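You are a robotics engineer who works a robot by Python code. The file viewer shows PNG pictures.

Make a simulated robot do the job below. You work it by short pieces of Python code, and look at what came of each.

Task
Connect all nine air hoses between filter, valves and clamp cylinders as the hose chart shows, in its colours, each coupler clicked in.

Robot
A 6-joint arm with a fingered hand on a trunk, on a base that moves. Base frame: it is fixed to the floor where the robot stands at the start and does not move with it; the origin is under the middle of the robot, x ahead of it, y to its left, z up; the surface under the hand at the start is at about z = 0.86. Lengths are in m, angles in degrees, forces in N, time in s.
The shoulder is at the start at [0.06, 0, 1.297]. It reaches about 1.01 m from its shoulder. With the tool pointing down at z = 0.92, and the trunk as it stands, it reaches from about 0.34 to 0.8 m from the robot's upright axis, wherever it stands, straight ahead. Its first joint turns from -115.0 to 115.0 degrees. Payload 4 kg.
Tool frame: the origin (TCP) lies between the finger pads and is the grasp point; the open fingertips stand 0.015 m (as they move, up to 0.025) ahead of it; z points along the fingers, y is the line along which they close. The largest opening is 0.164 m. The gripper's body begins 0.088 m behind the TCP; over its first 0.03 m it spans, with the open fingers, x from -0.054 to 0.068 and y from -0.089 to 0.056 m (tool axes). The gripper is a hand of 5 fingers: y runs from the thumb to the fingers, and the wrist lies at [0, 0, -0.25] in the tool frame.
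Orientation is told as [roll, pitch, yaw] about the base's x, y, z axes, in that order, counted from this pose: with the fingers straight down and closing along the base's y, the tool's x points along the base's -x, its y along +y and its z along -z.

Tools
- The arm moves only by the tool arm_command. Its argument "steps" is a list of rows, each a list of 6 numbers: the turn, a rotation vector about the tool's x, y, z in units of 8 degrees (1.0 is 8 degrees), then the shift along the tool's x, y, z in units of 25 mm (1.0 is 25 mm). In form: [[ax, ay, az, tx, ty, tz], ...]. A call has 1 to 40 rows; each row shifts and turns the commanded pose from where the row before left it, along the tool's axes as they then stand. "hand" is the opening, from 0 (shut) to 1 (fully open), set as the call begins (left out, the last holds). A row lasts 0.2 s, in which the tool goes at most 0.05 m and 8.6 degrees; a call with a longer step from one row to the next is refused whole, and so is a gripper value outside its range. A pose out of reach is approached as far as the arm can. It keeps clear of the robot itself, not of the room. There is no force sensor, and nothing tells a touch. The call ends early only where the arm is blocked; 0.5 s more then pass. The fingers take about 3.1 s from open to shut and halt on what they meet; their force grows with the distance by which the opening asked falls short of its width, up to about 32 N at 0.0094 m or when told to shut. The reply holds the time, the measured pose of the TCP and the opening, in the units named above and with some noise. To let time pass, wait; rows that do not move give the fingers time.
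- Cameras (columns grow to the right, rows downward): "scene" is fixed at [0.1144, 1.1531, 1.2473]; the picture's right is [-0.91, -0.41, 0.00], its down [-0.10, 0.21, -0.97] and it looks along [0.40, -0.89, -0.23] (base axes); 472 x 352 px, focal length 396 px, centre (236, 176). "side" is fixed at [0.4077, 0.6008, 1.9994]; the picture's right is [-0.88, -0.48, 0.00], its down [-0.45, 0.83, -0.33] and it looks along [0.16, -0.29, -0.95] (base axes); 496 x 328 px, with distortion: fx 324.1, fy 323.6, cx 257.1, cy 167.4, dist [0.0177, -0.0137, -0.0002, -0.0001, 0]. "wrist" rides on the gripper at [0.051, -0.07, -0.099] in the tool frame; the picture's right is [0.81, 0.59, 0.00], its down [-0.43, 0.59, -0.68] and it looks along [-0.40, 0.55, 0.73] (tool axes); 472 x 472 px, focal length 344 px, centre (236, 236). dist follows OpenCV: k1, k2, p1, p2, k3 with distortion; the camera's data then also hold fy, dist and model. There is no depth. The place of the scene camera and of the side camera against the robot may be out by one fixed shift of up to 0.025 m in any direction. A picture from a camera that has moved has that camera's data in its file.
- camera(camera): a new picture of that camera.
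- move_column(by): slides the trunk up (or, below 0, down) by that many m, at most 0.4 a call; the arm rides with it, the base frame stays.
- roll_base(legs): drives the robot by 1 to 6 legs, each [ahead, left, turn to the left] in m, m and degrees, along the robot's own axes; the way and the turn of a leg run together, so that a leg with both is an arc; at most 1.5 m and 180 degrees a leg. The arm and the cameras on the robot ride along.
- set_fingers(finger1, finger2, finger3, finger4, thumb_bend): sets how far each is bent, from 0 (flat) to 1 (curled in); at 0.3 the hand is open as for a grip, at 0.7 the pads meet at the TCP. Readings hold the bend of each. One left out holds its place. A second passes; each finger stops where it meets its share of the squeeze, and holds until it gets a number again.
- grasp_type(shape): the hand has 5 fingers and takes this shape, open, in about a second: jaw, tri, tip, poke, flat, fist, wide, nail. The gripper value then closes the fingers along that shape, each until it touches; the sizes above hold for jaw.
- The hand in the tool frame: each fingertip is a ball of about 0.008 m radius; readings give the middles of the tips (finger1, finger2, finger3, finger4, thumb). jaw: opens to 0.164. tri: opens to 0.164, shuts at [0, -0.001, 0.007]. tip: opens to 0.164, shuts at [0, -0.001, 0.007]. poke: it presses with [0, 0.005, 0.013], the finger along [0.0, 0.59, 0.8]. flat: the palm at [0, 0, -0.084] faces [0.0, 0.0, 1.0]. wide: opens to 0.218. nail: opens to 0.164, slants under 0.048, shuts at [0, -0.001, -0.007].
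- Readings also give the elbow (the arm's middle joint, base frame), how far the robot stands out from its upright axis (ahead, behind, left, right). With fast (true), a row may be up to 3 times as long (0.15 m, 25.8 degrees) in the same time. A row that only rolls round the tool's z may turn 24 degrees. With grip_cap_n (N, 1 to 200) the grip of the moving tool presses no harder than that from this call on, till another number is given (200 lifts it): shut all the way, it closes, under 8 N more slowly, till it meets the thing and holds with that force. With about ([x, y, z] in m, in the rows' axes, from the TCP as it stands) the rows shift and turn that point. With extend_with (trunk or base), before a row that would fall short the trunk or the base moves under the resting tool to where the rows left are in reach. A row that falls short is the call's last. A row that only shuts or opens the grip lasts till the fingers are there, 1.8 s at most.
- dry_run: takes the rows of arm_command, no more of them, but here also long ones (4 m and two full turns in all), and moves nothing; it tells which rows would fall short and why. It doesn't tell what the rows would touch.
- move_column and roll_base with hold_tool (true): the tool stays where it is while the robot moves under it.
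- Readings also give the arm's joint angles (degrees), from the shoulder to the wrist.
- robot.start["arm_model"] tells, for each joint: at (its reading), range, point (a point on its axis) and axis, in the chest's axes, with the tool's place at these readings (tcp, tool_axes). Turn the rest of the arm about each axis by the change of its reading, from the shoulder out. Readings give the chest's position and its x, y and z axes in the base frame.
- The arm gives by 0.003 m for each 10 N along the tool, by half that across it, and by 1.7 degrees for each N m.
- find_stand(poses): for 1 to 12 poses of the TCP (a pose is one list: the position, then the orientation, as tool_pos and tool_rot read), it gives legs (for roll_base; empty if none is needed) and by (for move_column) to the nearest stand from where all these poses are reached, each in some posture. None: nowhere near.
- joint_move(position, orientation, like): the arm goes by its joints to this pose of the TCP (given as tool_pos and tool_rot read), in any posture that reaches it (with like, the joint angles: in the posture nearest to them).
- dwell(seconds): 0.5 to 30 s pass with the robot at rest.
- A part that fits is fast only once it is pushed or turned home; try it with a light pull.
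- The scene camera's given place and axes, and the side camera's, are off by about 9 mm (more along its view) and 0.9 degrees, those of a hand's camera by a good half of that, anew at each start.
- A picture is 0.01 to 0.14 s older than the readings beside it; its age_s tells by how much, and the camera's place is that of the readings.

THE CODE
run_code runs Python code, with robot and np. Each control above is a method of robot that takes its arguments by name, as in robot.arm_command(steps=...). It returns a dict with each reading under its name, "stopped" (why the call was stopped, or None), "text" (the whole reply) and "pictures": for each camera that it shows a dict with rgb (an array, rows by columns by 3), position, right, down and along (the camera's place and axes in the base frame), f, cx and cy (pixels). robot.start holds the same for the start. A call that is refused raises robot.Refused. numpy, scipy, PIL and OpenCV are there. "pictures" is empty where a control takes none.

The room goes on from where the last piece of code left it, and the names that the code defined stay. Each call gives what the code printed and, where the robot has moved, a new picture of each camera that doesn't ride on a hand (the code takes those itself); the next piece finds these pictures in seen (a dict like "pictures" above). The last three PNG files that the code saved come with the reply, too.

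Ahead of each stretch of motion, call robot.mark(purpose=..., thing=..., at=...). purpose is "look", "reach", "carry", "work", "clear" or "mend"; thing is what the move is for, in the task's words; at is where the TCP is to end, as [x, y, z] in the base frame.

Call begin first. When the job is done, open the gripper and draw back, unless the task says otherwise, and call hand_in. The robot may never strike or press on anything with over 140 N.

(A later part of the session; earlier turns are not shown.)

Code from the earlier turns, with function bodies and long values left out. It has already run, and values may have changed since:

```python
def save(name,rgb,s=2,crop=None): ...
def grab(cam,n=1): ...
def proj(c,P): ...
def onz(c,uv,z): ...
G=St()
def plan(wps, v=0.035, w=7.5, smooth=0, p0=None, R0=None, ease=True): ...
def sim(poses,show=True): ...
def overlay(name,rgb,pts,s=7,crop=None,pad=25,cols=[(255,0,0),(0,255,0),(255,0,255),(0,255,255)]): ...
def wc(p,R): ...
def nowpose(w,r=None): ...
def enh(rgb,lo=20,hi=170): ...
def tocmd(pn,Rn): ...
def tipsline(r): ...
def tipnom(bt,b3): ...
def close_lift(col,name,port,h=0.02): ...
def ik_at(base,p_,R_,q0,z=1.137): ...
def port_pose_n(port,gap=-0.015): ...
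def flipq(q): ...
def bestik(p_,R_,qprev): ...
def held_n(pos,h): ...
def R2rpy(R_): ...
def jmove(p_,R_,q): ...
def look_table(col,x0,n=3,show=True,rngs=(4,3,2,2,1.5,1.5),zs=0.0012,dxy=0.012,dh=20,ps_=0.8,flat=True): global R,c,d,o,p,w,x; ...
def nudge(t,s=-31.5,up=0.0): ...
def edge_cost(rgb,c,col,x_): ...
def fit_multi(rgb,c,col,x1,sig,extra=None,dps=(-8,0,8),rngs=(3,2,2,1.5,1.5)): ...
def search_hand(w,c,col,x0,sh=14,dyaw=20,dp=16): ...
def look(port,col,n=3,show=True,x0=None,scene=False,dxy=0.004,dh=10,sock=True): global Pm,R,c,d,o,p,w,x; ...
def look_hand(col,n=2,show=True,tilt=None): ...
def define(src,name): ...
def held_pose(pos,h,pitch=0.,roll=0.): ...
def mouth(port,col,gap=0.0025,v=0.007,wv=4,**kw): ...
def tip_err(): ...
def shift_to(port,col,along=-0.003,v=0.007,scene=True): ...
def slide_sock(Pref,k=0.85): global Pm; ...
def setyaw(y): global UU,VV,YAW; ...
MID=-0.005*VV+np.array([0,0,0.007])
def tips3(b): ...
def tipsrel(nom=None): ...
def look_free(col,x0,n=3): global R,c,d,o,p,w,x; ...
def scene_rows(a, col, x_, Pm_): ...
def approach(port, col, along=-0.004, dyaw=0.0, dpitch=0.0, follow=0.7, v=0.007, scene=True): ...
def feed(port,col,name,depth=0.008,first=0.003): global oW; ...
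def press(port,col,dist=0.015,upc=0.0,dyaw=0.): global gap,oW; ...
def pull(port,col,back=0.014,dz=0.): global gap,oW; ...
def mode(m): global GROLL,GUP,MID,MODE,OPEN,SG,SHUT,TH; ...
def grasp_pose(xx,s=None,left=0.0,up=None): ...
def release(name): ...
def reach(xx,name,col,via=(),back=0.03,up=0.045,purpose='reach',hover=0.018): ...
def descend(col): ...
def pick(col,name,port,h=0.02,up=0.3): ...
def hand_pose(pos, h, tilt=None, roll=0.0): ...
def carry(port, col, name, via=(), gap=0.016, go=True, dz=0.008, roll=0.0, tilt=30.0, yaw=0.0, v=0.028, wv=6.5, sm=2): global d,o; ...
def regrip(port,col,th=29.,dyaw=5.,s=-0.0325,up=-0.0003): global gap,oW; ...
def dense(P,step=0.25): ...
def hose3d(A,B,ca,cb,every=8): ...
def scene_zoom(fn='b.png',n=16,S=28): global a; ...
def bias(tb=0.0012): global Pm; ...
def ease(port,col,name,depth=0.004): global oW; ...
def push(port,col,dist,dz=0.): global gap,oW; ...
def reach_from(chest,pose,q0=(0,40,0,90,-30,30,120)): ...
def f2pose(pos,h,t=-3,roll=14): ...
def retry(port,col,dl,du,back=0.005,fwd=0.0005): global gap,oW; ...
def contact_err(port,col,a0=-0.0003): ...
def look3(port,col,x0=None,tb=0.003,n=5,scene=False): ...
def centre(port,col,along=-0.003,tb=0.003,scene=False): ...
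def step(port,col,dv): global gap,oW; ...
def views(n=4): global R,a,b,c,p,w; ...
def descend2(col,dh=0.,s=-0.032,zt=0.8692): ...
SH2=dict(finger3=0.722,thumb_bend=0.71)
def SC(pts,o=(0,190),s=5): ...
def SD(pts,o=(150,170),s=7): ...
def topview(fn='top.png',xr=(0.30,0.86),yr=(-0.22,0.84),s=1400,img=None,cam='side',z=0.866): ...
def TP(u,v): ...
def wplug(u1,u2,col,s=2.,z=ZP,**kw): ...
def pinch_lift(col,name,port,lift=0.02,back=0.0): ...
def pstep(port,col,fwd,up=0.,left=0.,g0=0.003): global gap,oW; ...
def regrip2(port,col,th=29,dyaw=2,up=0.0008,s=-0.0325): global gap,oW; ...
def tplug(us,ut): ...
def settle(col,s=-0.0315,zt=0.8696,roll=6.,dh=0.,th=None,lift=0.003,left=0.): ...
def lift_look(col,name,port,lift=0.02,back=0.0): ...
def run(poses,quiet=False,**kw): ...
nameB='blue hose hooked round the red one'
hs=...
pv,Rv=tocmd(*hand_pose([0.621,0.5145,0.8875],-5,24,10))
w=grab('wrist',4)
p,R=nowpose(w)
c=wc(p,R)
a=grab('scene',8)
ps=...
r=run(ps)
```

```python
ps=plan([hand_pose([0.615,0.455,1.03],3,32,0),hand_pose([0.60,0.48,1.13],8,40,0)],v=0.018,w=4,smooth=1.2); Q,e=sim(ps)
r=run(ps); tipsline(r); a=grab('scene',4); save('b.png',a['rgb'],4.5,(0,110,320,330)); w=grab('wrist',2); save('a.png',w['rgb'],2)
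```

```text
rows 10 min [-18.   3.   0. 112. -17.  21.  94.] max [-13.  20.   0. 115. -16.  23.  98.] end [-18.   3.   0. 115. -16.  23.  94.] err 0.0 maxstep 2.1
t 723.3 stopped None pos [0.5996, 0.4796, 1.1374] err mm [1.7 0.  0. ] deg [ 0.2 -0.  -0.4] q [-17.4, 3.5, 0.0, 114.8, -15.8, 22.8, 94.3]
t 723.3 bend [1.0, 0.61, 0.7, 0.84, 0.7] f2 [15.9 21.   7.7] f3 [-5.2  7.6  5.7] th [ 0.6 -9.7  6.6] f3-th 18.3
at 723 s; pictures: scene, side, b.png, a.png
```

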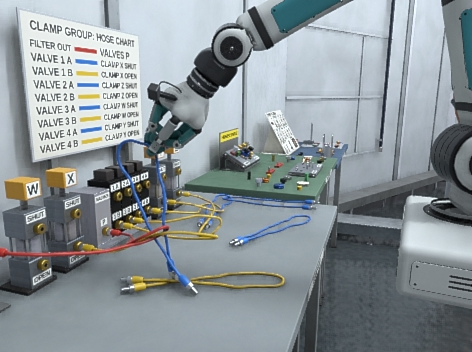

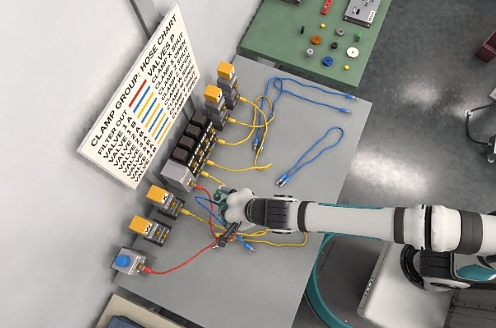

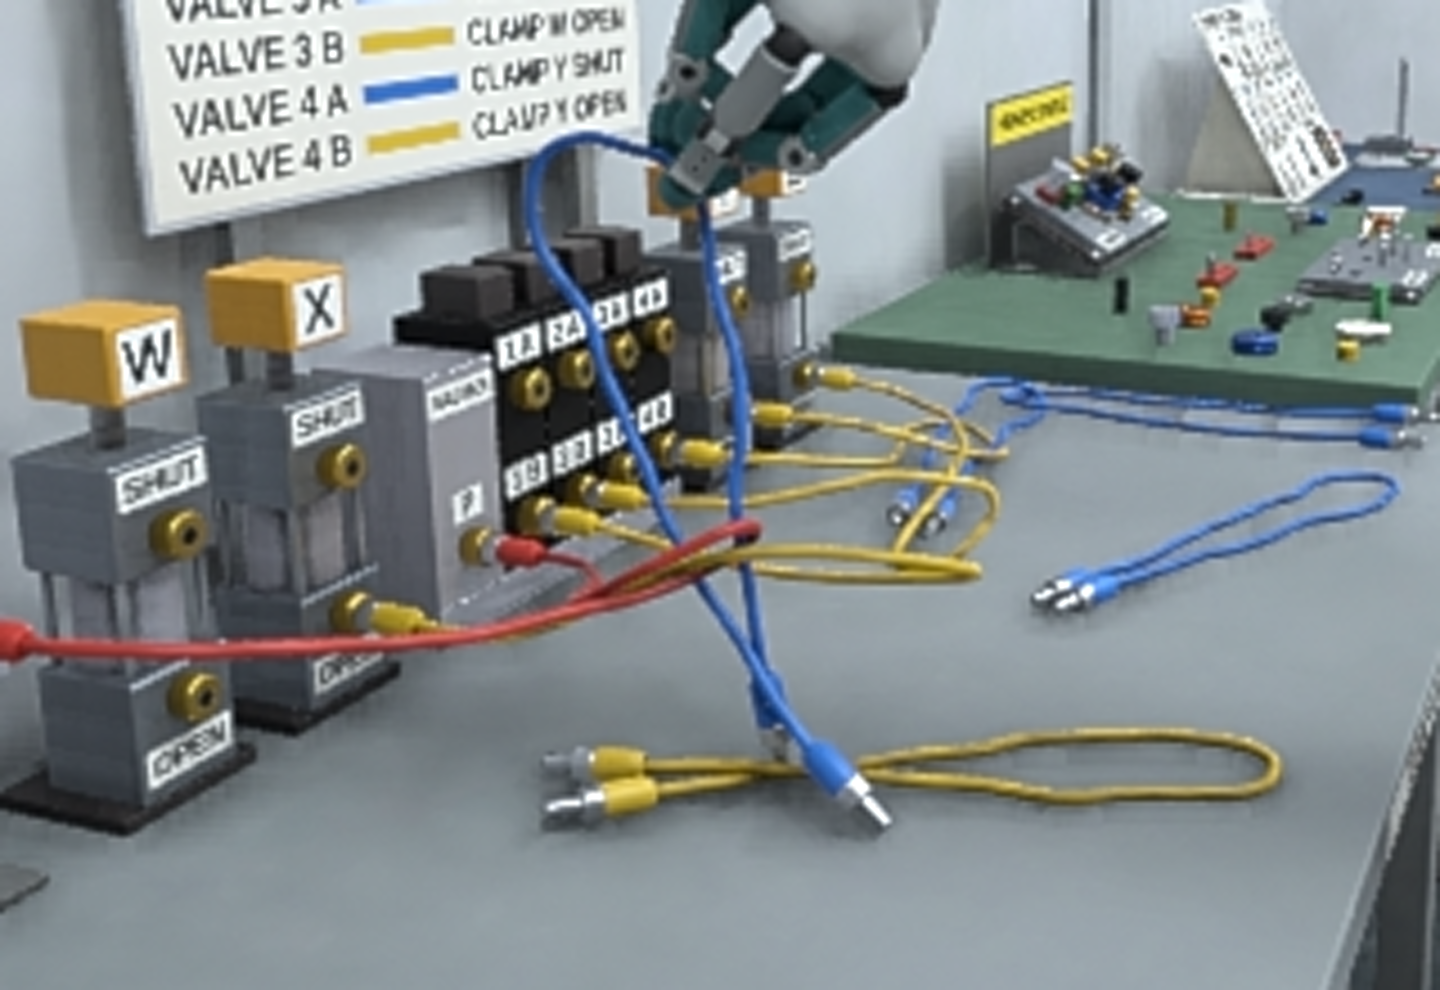

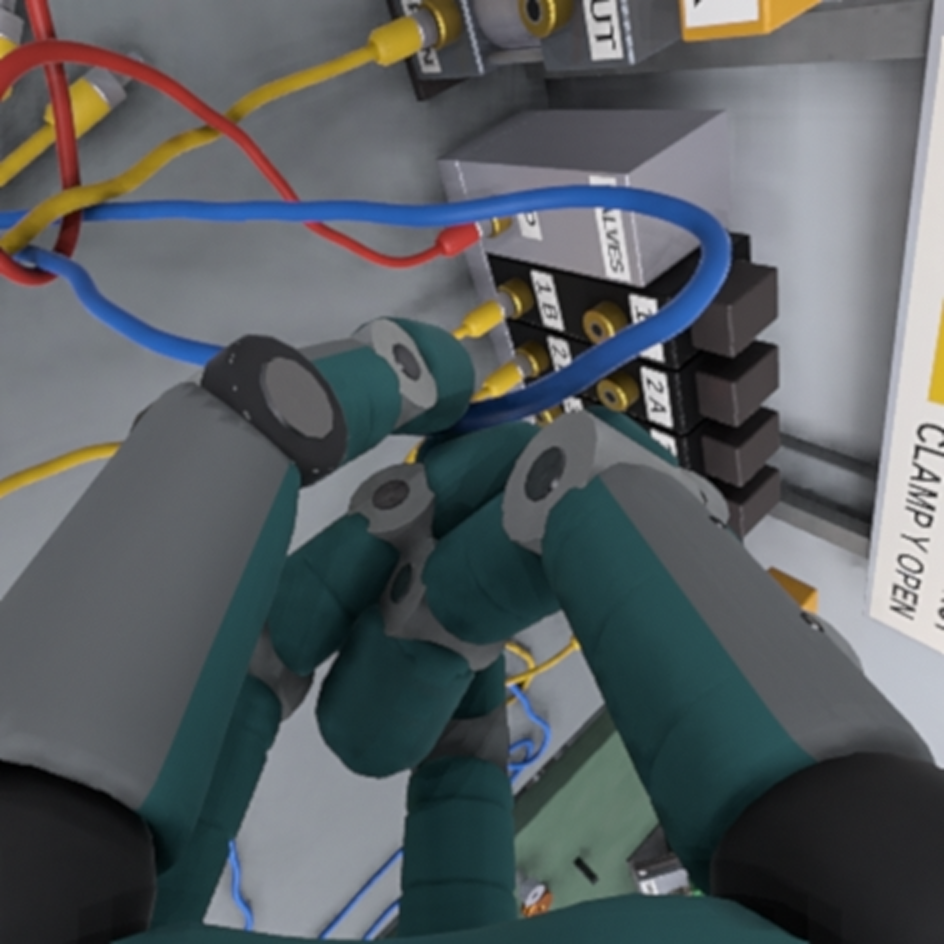

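```python
ps=plan([hand_pose([0.592,0.488,1.22],8,46,0),hand_pose([0.59,0.495,1.29],8,52,0)],v=0.018,w=4,smooth=1.2); Q,e=sim(ps)
r=run(ps); tipsline(r); a=grab('scene',4); save('b.png',a['rgb'],4,(0,50,320,330))
```

```text
rows 11 min [-21.  -8.   0. 109. -22.  23.  95.] max [-18.   3.   0. 115. -16.  29.  99.] end [-21.  -8.   0. 109. -22.  29.  99.] err 0.0 maxstep 1.4
t 725.9 stopped None pos [0.5869, 0.4955, 1.2961] err mm [ 0.5  1.2 -0.7] deg [ 0.2  0.1 -0.4] q [-20.9, -8.1, 0.0, 109.6, -21.7, 29.0, 99.7]
t 725.9 bend [1.0, 0.61, 0.7, 0.84, 0.7] f2 [15.9 21.   7.7] f3 [-5.2  7.6  5.7] th [ 0.6 -9.7  6.6] f3-th 18.3
at 726 s; pictures: scene, side, b.png
```

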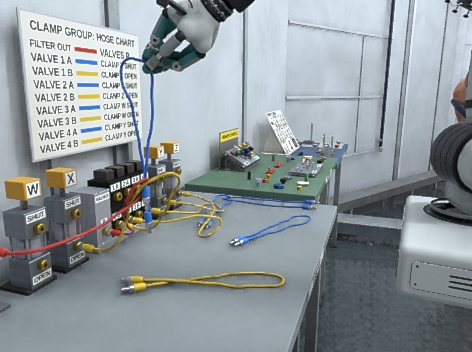

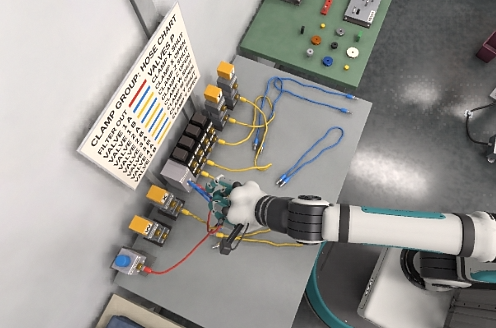

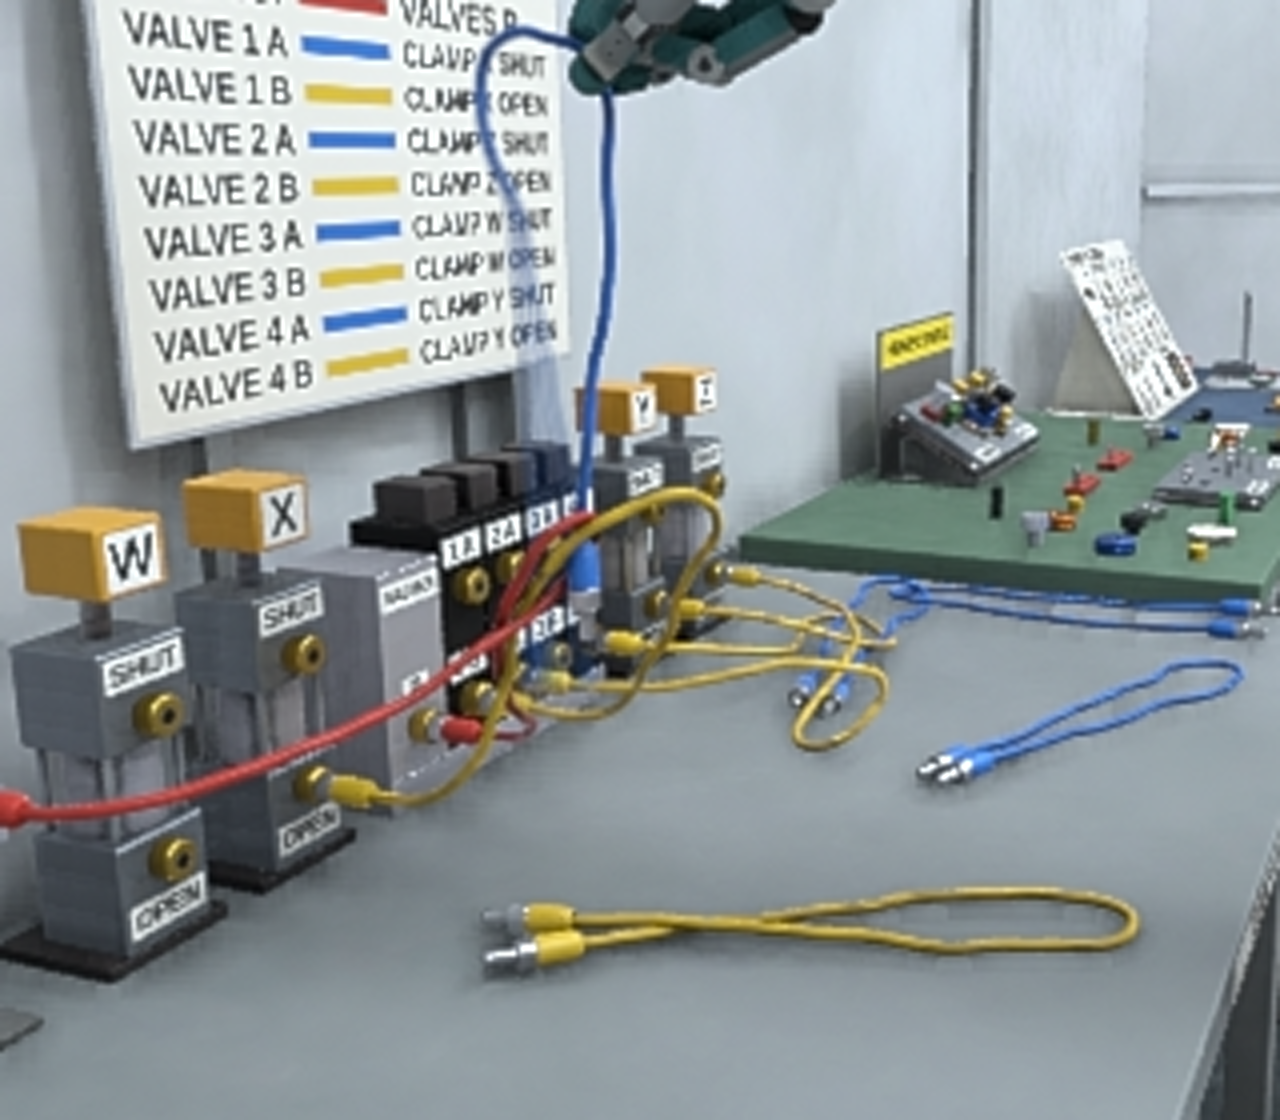

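```python
a=grab('scene',8); save('b.png',a['rgb'],11,(95,155,205,260)); w=grab('wrist',3); p,R=nowpose(w); c=wc(p,R); save('a.png',enh(w['rgb'],5,200),4,(0,0,300,260)); b=grab('side',6); save('c.png',b['rgb'],8,(160,170,290,270))
```

```text
at 732 s; pictures: b.png, a.png, c.png
```

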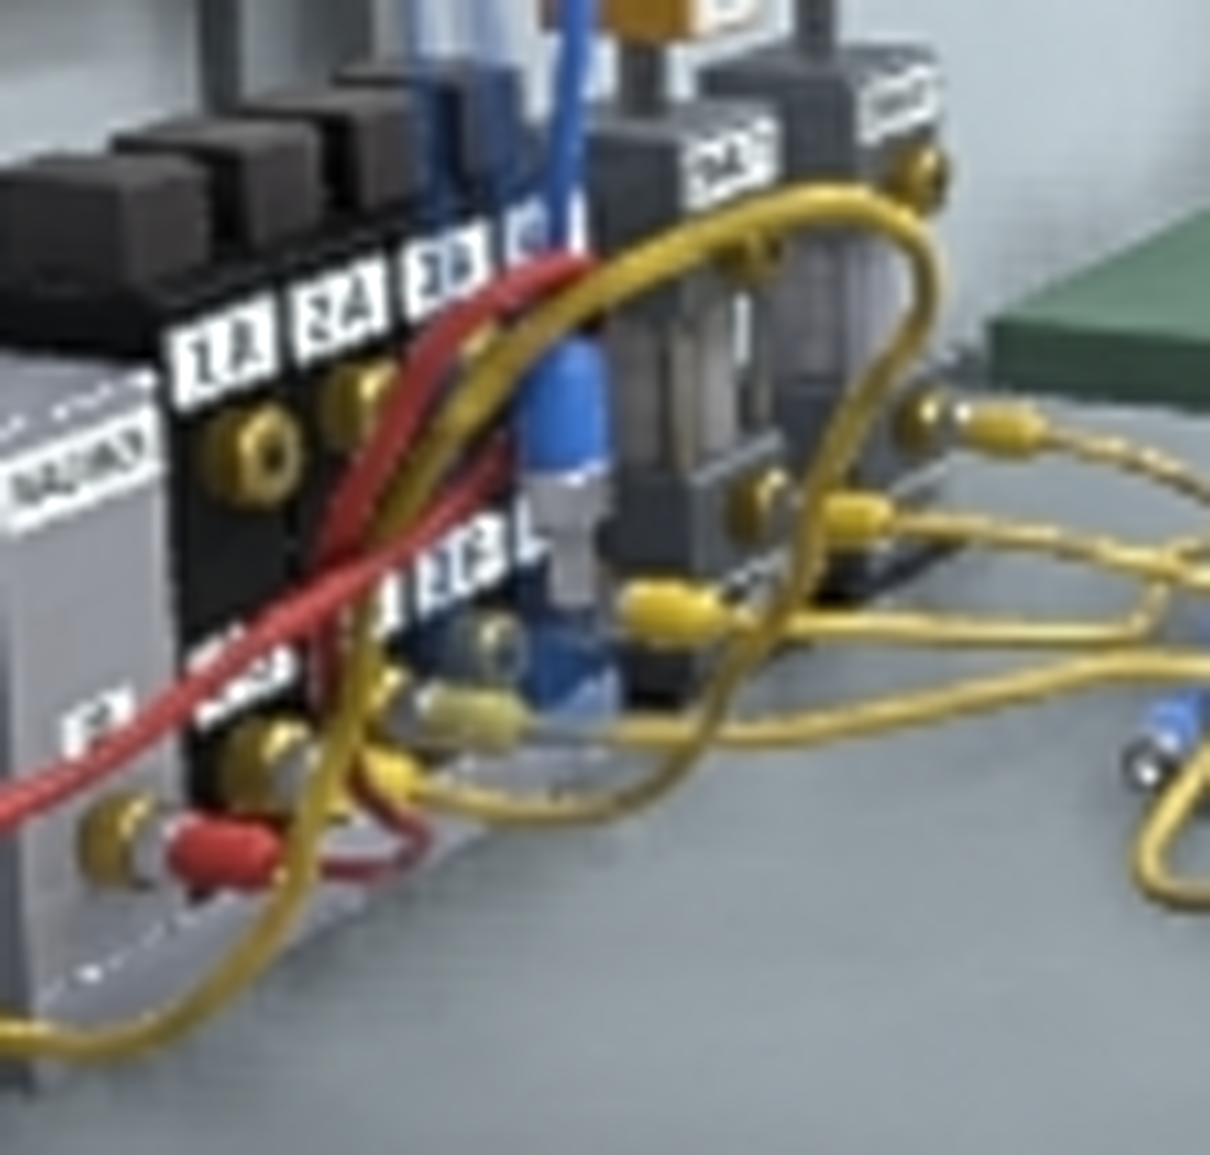

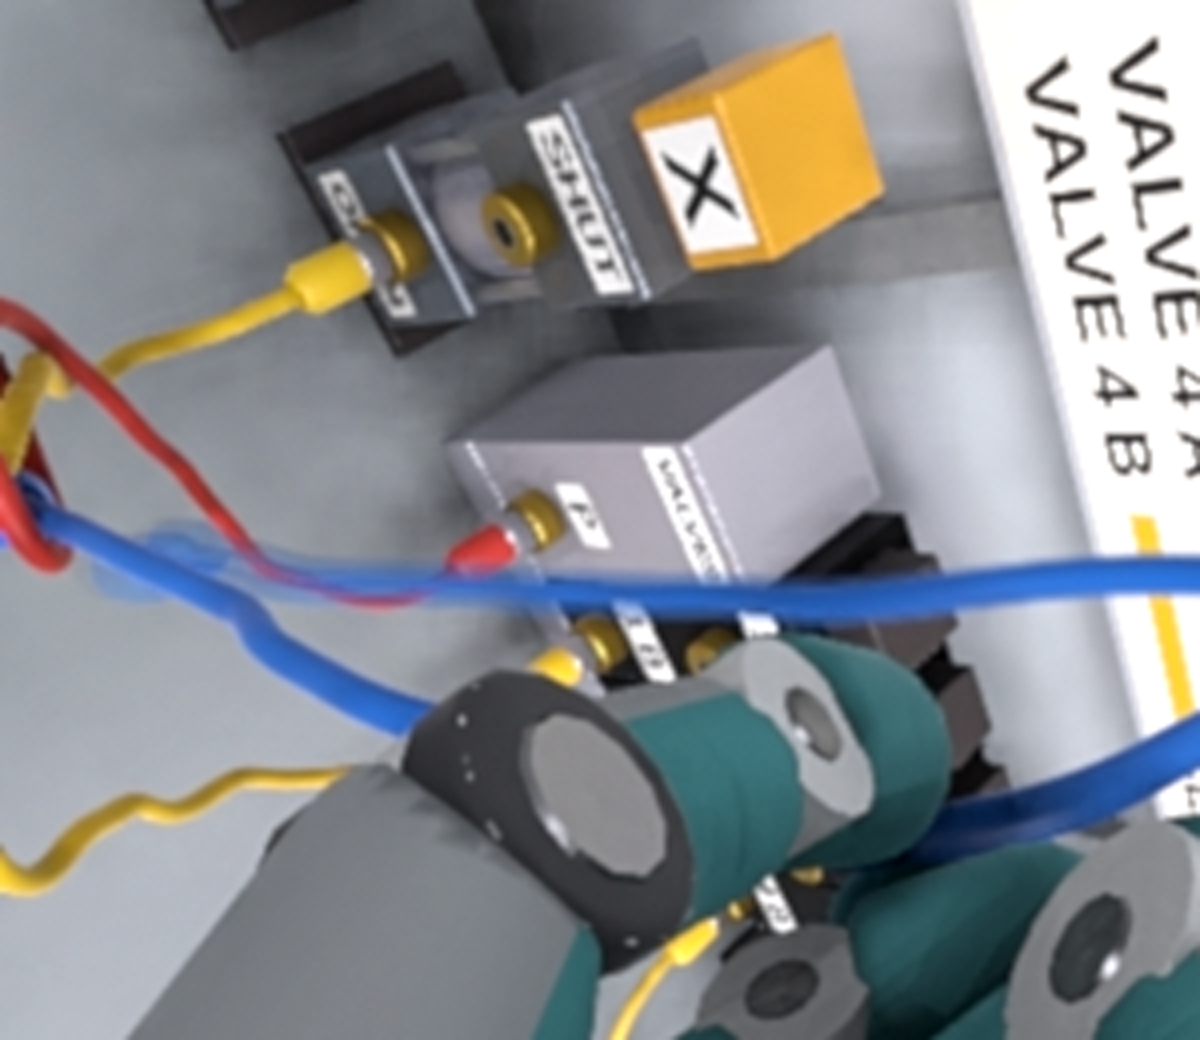

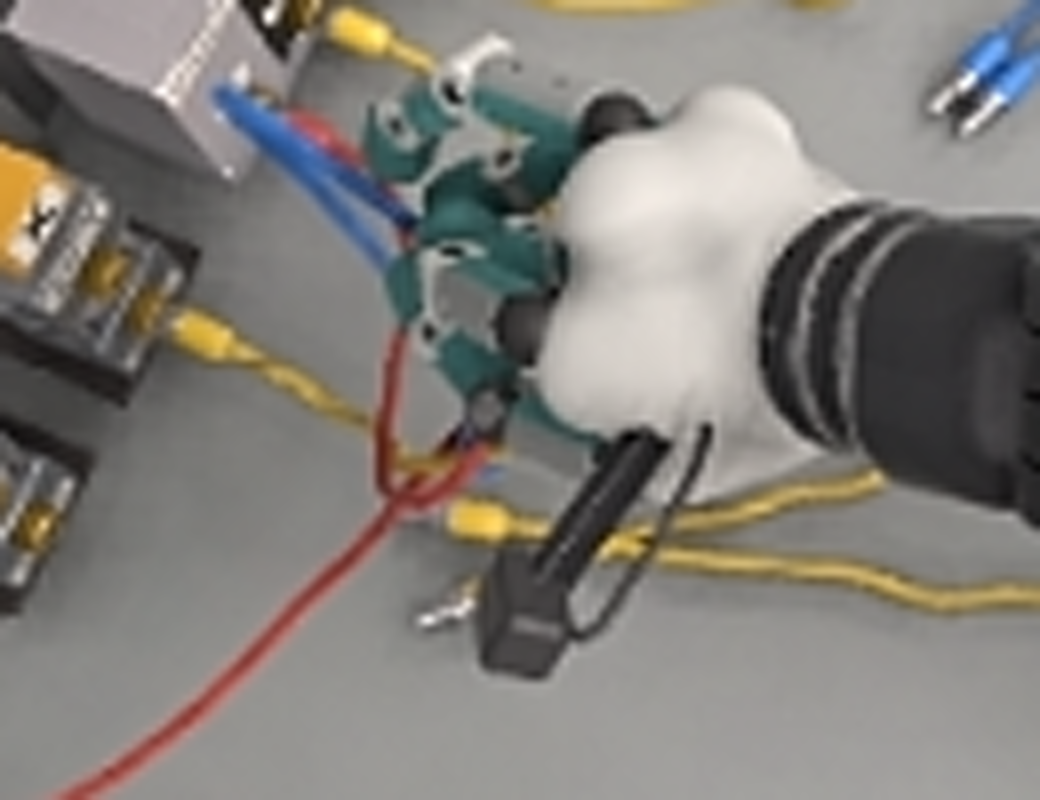

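```python
ps=plan([hand_pose([0.585,0.50,1.335],8,55,0)],v=0.008,w=4,smooth=1); Q,e=sim(ps)
r=run(ps); tipsline(r); a=grab('scene',2); save('b.png',a['rgb'],5,(0,100,260,310))
```

```text
rows 7 min [-22. -10.   0. 107. -23.  29.  99.] max [-21.  -8.   0. 109. -22.  31. 100.] end [-22. -10.   0. 107. -23.  31. 100.] err 0.0 maxstep 0.5
t 737.1 stopped None pos [0.5812, 0.4998, 1.3404] err mm [ 0.1  0.5 -1.2] deg [-0.1 -0.2 -0.4] q [-22.4, -10.2, 0.0, 106.6, -23.8, 31.5, 101.2]
t 737.1 bend [1.0, 0.61, 0.7, 0.84, 0.7] f2 [15.9 21.   7.7] f3 [-5.2  7.6  5.7] th [ 0.6 -9.7  6.6] f3-th 18.3
at 737 s; pictures: scene, side, b.png
```

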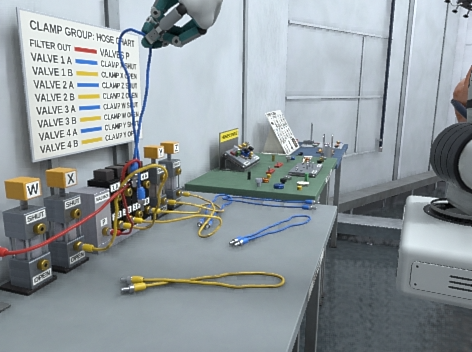

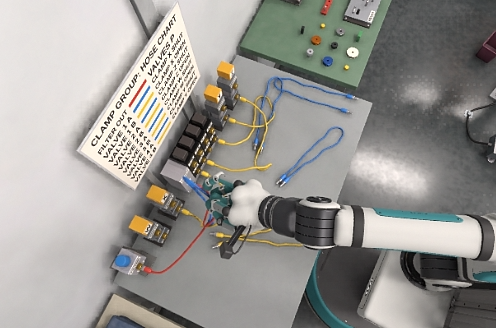

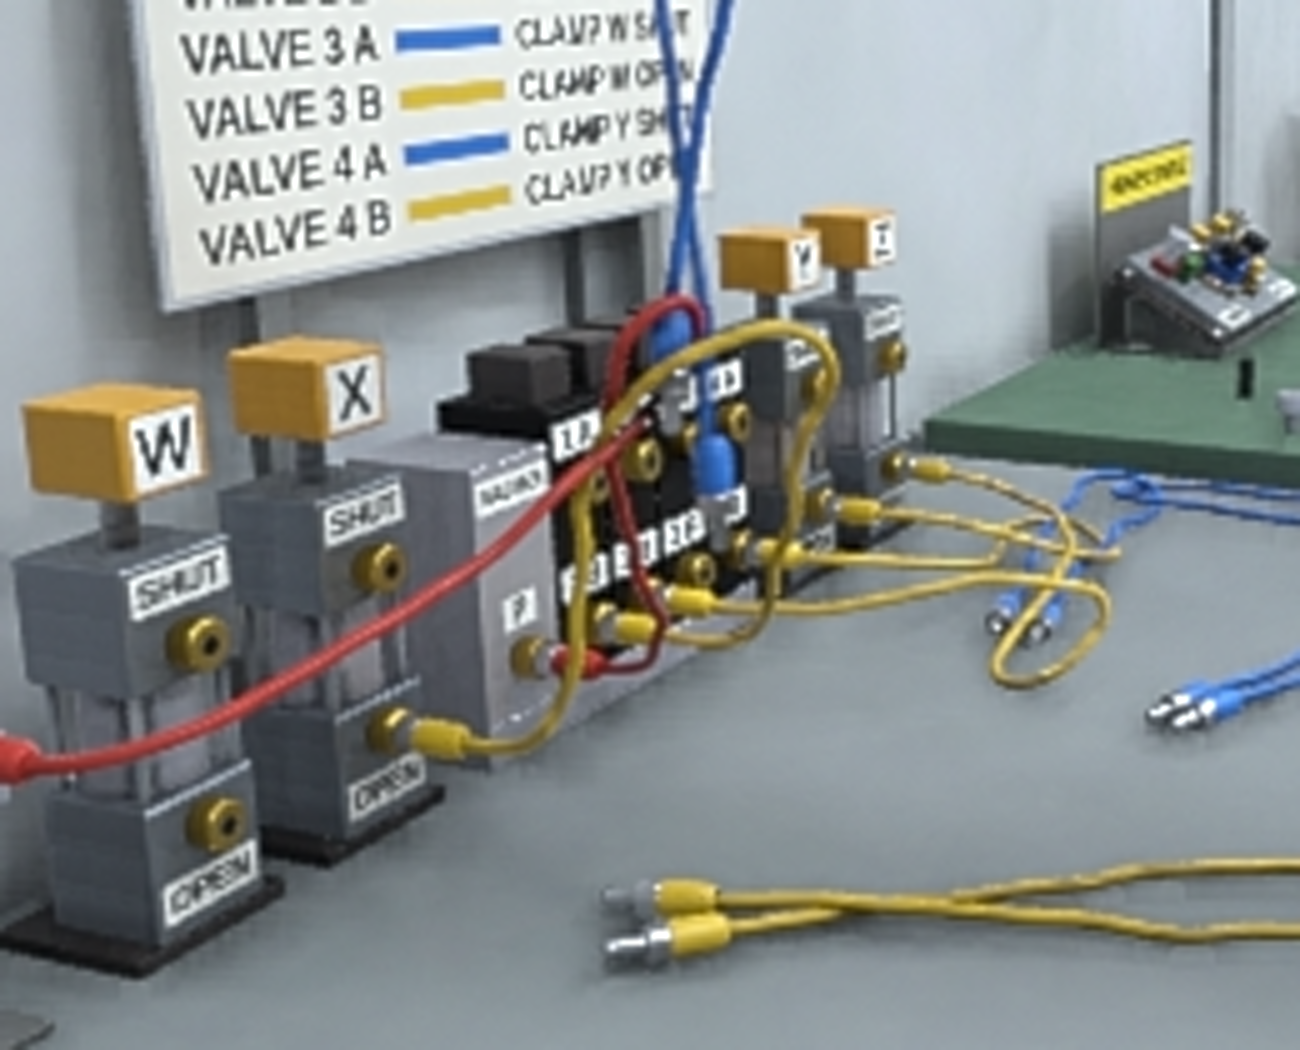

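```python
ps=plan([hand_pose([0.61,0.47,1.36],6,56,0)],v=0.008,w=4,smooth=1); Q,e=sim(ps)
r=run(ps); tipsline(r); a=grab('scene',2); save('b.png',a['rgb'],5,(0,100,260,310))
```

```text
rows 7 min [-22. -10.   0. 102. -22.  32.  95.] max [-18.  -8.   0. 106. -19.  33. 100.] end [-18.  -8.   0. 102. -19.  33.  95.] err 0.0 maxstep 1.6
t 742.3 stopped None pos [0.6076, 0.4687, 1.3649] err mm [ 1.6 -0.7 -1.6] deg [ 0.2 -0.  -0.3] q [-17.8, -8.1, 0.0, 101.7, -18.9, 32.2, 95.2]
t 742.3 bend [1.0, 0.61, 0.69, 0.84, 0.7] f2 [15.9 21.   7.7] f3 [-6.1  7.8  6.2] th [ -0.4 -10.2   8.3] f3-th 19.0
at 743 s; pictures: scene, side, b.png
```

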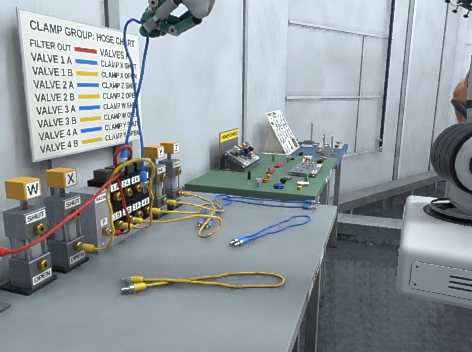

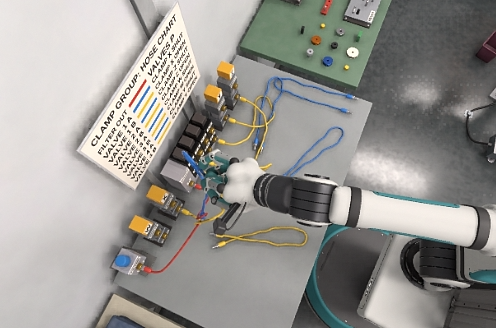

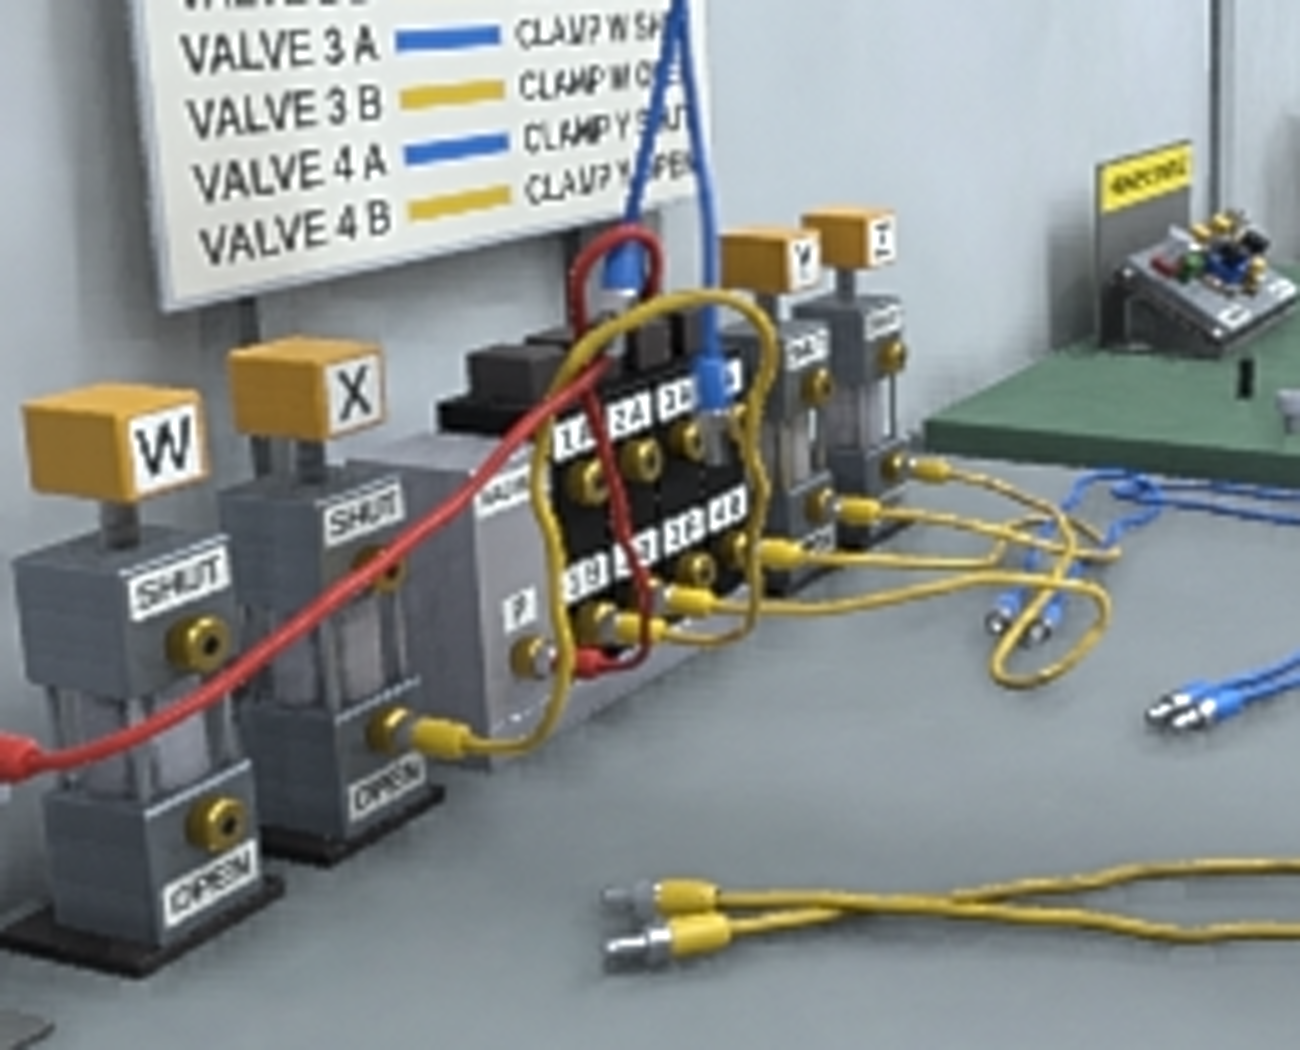

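```python
ps=plan([hand_pose([0.61,0.415,1.345],2,55,0),hand_pose([0.61,0.365,1.315],-2,53,0)],v=0.014,w=4,smooth=1); Q,e=sim(ps)
r=run(ps); tipsline(r); a=grab('scene',2); save('b.png',a['rgb'],5,(0,100,260,310))
```

```text
rows 10 min [-17. -10.   0. 102. -19.  30.  90.] max [ -7.  -8.   0. 108. -14.  32.  95.] end [ -7. -10.   0. 108. -14.  30.  90.] err 0.0 maxstep 1.3
t 747.9 stopped None pos [0.608, 0.3652, 1.3204] err mm [ 1.7  0.2 -1.3] deg [-0.1 -0.  -0.1] q [-6.7, -9.7, 0.0, 108.0, -14.5, 29.7, 90.0]
t 747.9 bend [1.0, 0.61, 0.69, 0.84, 0.7] f2 [15.9 21.   7.7] f3 [-4.7  8.3  6.2] th [ 0.3 -9.1  6.9] f3-th 18.1
at 748 s; pictures: scene, side, b.png
```

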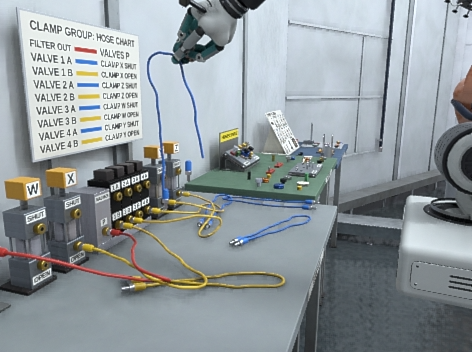

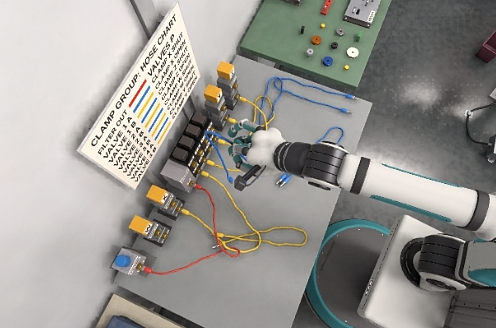

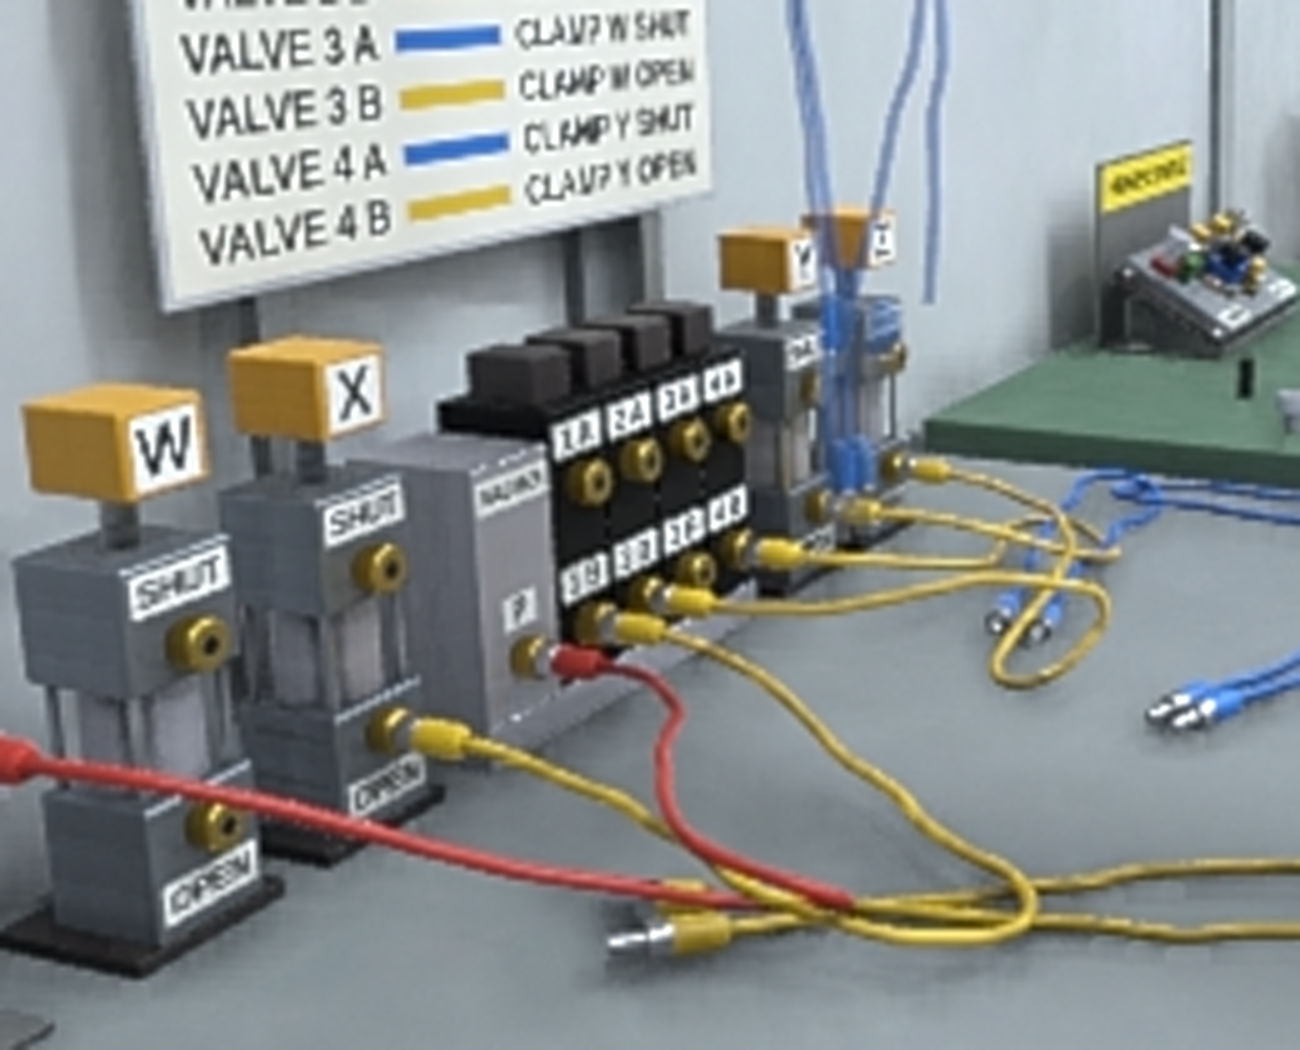

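```python
topview(xr=(0.28,0.84),yr=(0.15,0.85),s=2000); a=grab('scene',6); save('b.png',a['rgb'],7,(80,230,300,320))
```

```text
at 754 s; pictures: top.png, b.png
```

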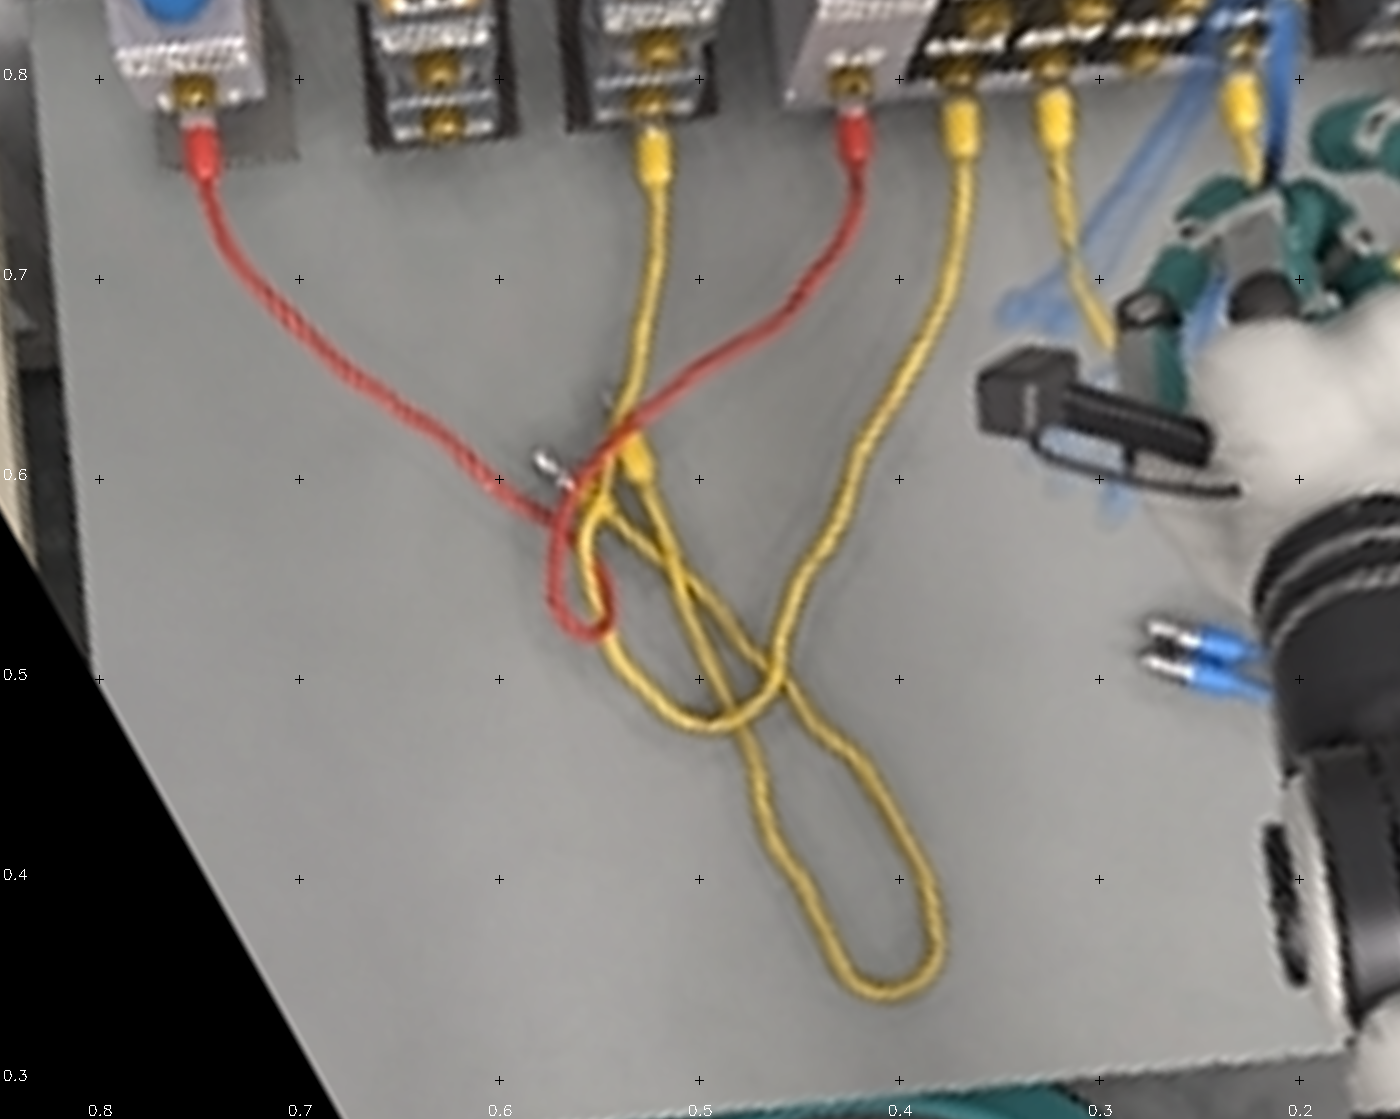

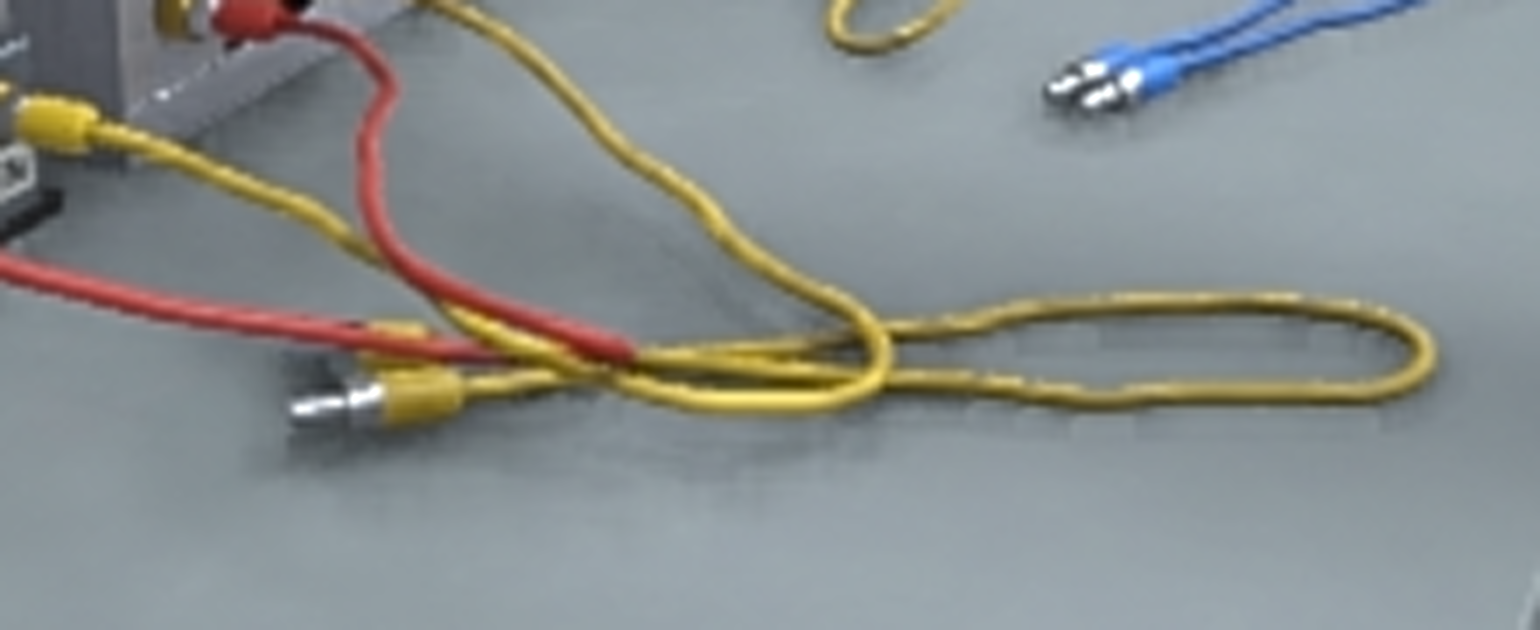

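```python
robot.mark(purpose='carry',thing='freed blue hose',at=[0.33,0.67,0.895])
wps=[hand_pose([0.57,0.52,1.325],25,52,0),hand_pose([0.555,0.655,1.30],62,47,0)+(0.028,),hand_pose([0.555,0.675,1.215],78,42,0)+(0.02,),hand_pose([0.50,0.675,1.14],82,38,0)+(0.02,),hand_pose([0.36,0.67,0.97],85,30,8)+(0.024,),hand_pose([0.335,0.67,0.895],85,26,10)+(0.018,)]
ps=plan(wps,v=0.028,w=6,smooth=3); Q,e=sim(ps); print(Q[::3].round(0))
```

```text
rows 38 min [-34. -11.   0.  91. -14.  30. -23.] max [ -7.  22.   0. 127.  53.  57.  89.] end [-34.  22.   0. 127.  53.  33. -23.] err 0.0 maxstep 8.0
[[ -7. -10.   0. 108. -14.  30.  89.]
 [-11. -11.   0. 108.  -2.  30.  75.]
 [-16. -10.   0. 107.  12.  32.  57.]
 [-18.  -5.   0. 102.  28.  39.  34.]
 [-20.   2.   0.  95.  37.  49.  17.]
 [-20.  10.   0.  91.  41.  55.   5.]
 [-21.  14.   0.  93.  42.  57.  -4.]
 [-23.  12.   0. 101.  42.  53.  -8.]
 [-25.  11.   0. 109.  43.  49. -11.]
 [-27.  11.   0. 117.  44.  45. -13.]
 [-30.  13.   0. 123.  47.  41. -16.]
 [-33.  17.   0. 126.  51.  36. -20.]
 [-34.  22.   0. 127.  53.  33. -22.]]
at 754 s; pictures: none, as the robot has not moved
```

```python
r=run(ps); tipsline(r); topview(xr=(0.24,0.80),yr=(0.15,0.85),s=2000); a=grab('scene',3); save('b.png',a['rgb'],5,(30,200,330,352))
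```

```text
t 764.7 stopped None pos [0.3375, 0.6698, 0.9006] err mm [ 1.1  0.2 -1.9] deg [ 0.4 -0.2 -0.1] q [-33.6, 22.1, 0.0, 126.9, 54.4, 33.1, -24.1]
t 764.7 bend [1.0, 0.61, 0.69, 0.84, 0.7] f2 [15.9 21.   7.7] f3 [-4.7  8.3  6.2] th [ -0.4 -10.5   6.5] f3-th 19.3
at 765 s; pictures: scene, side, top.png, b.png
```

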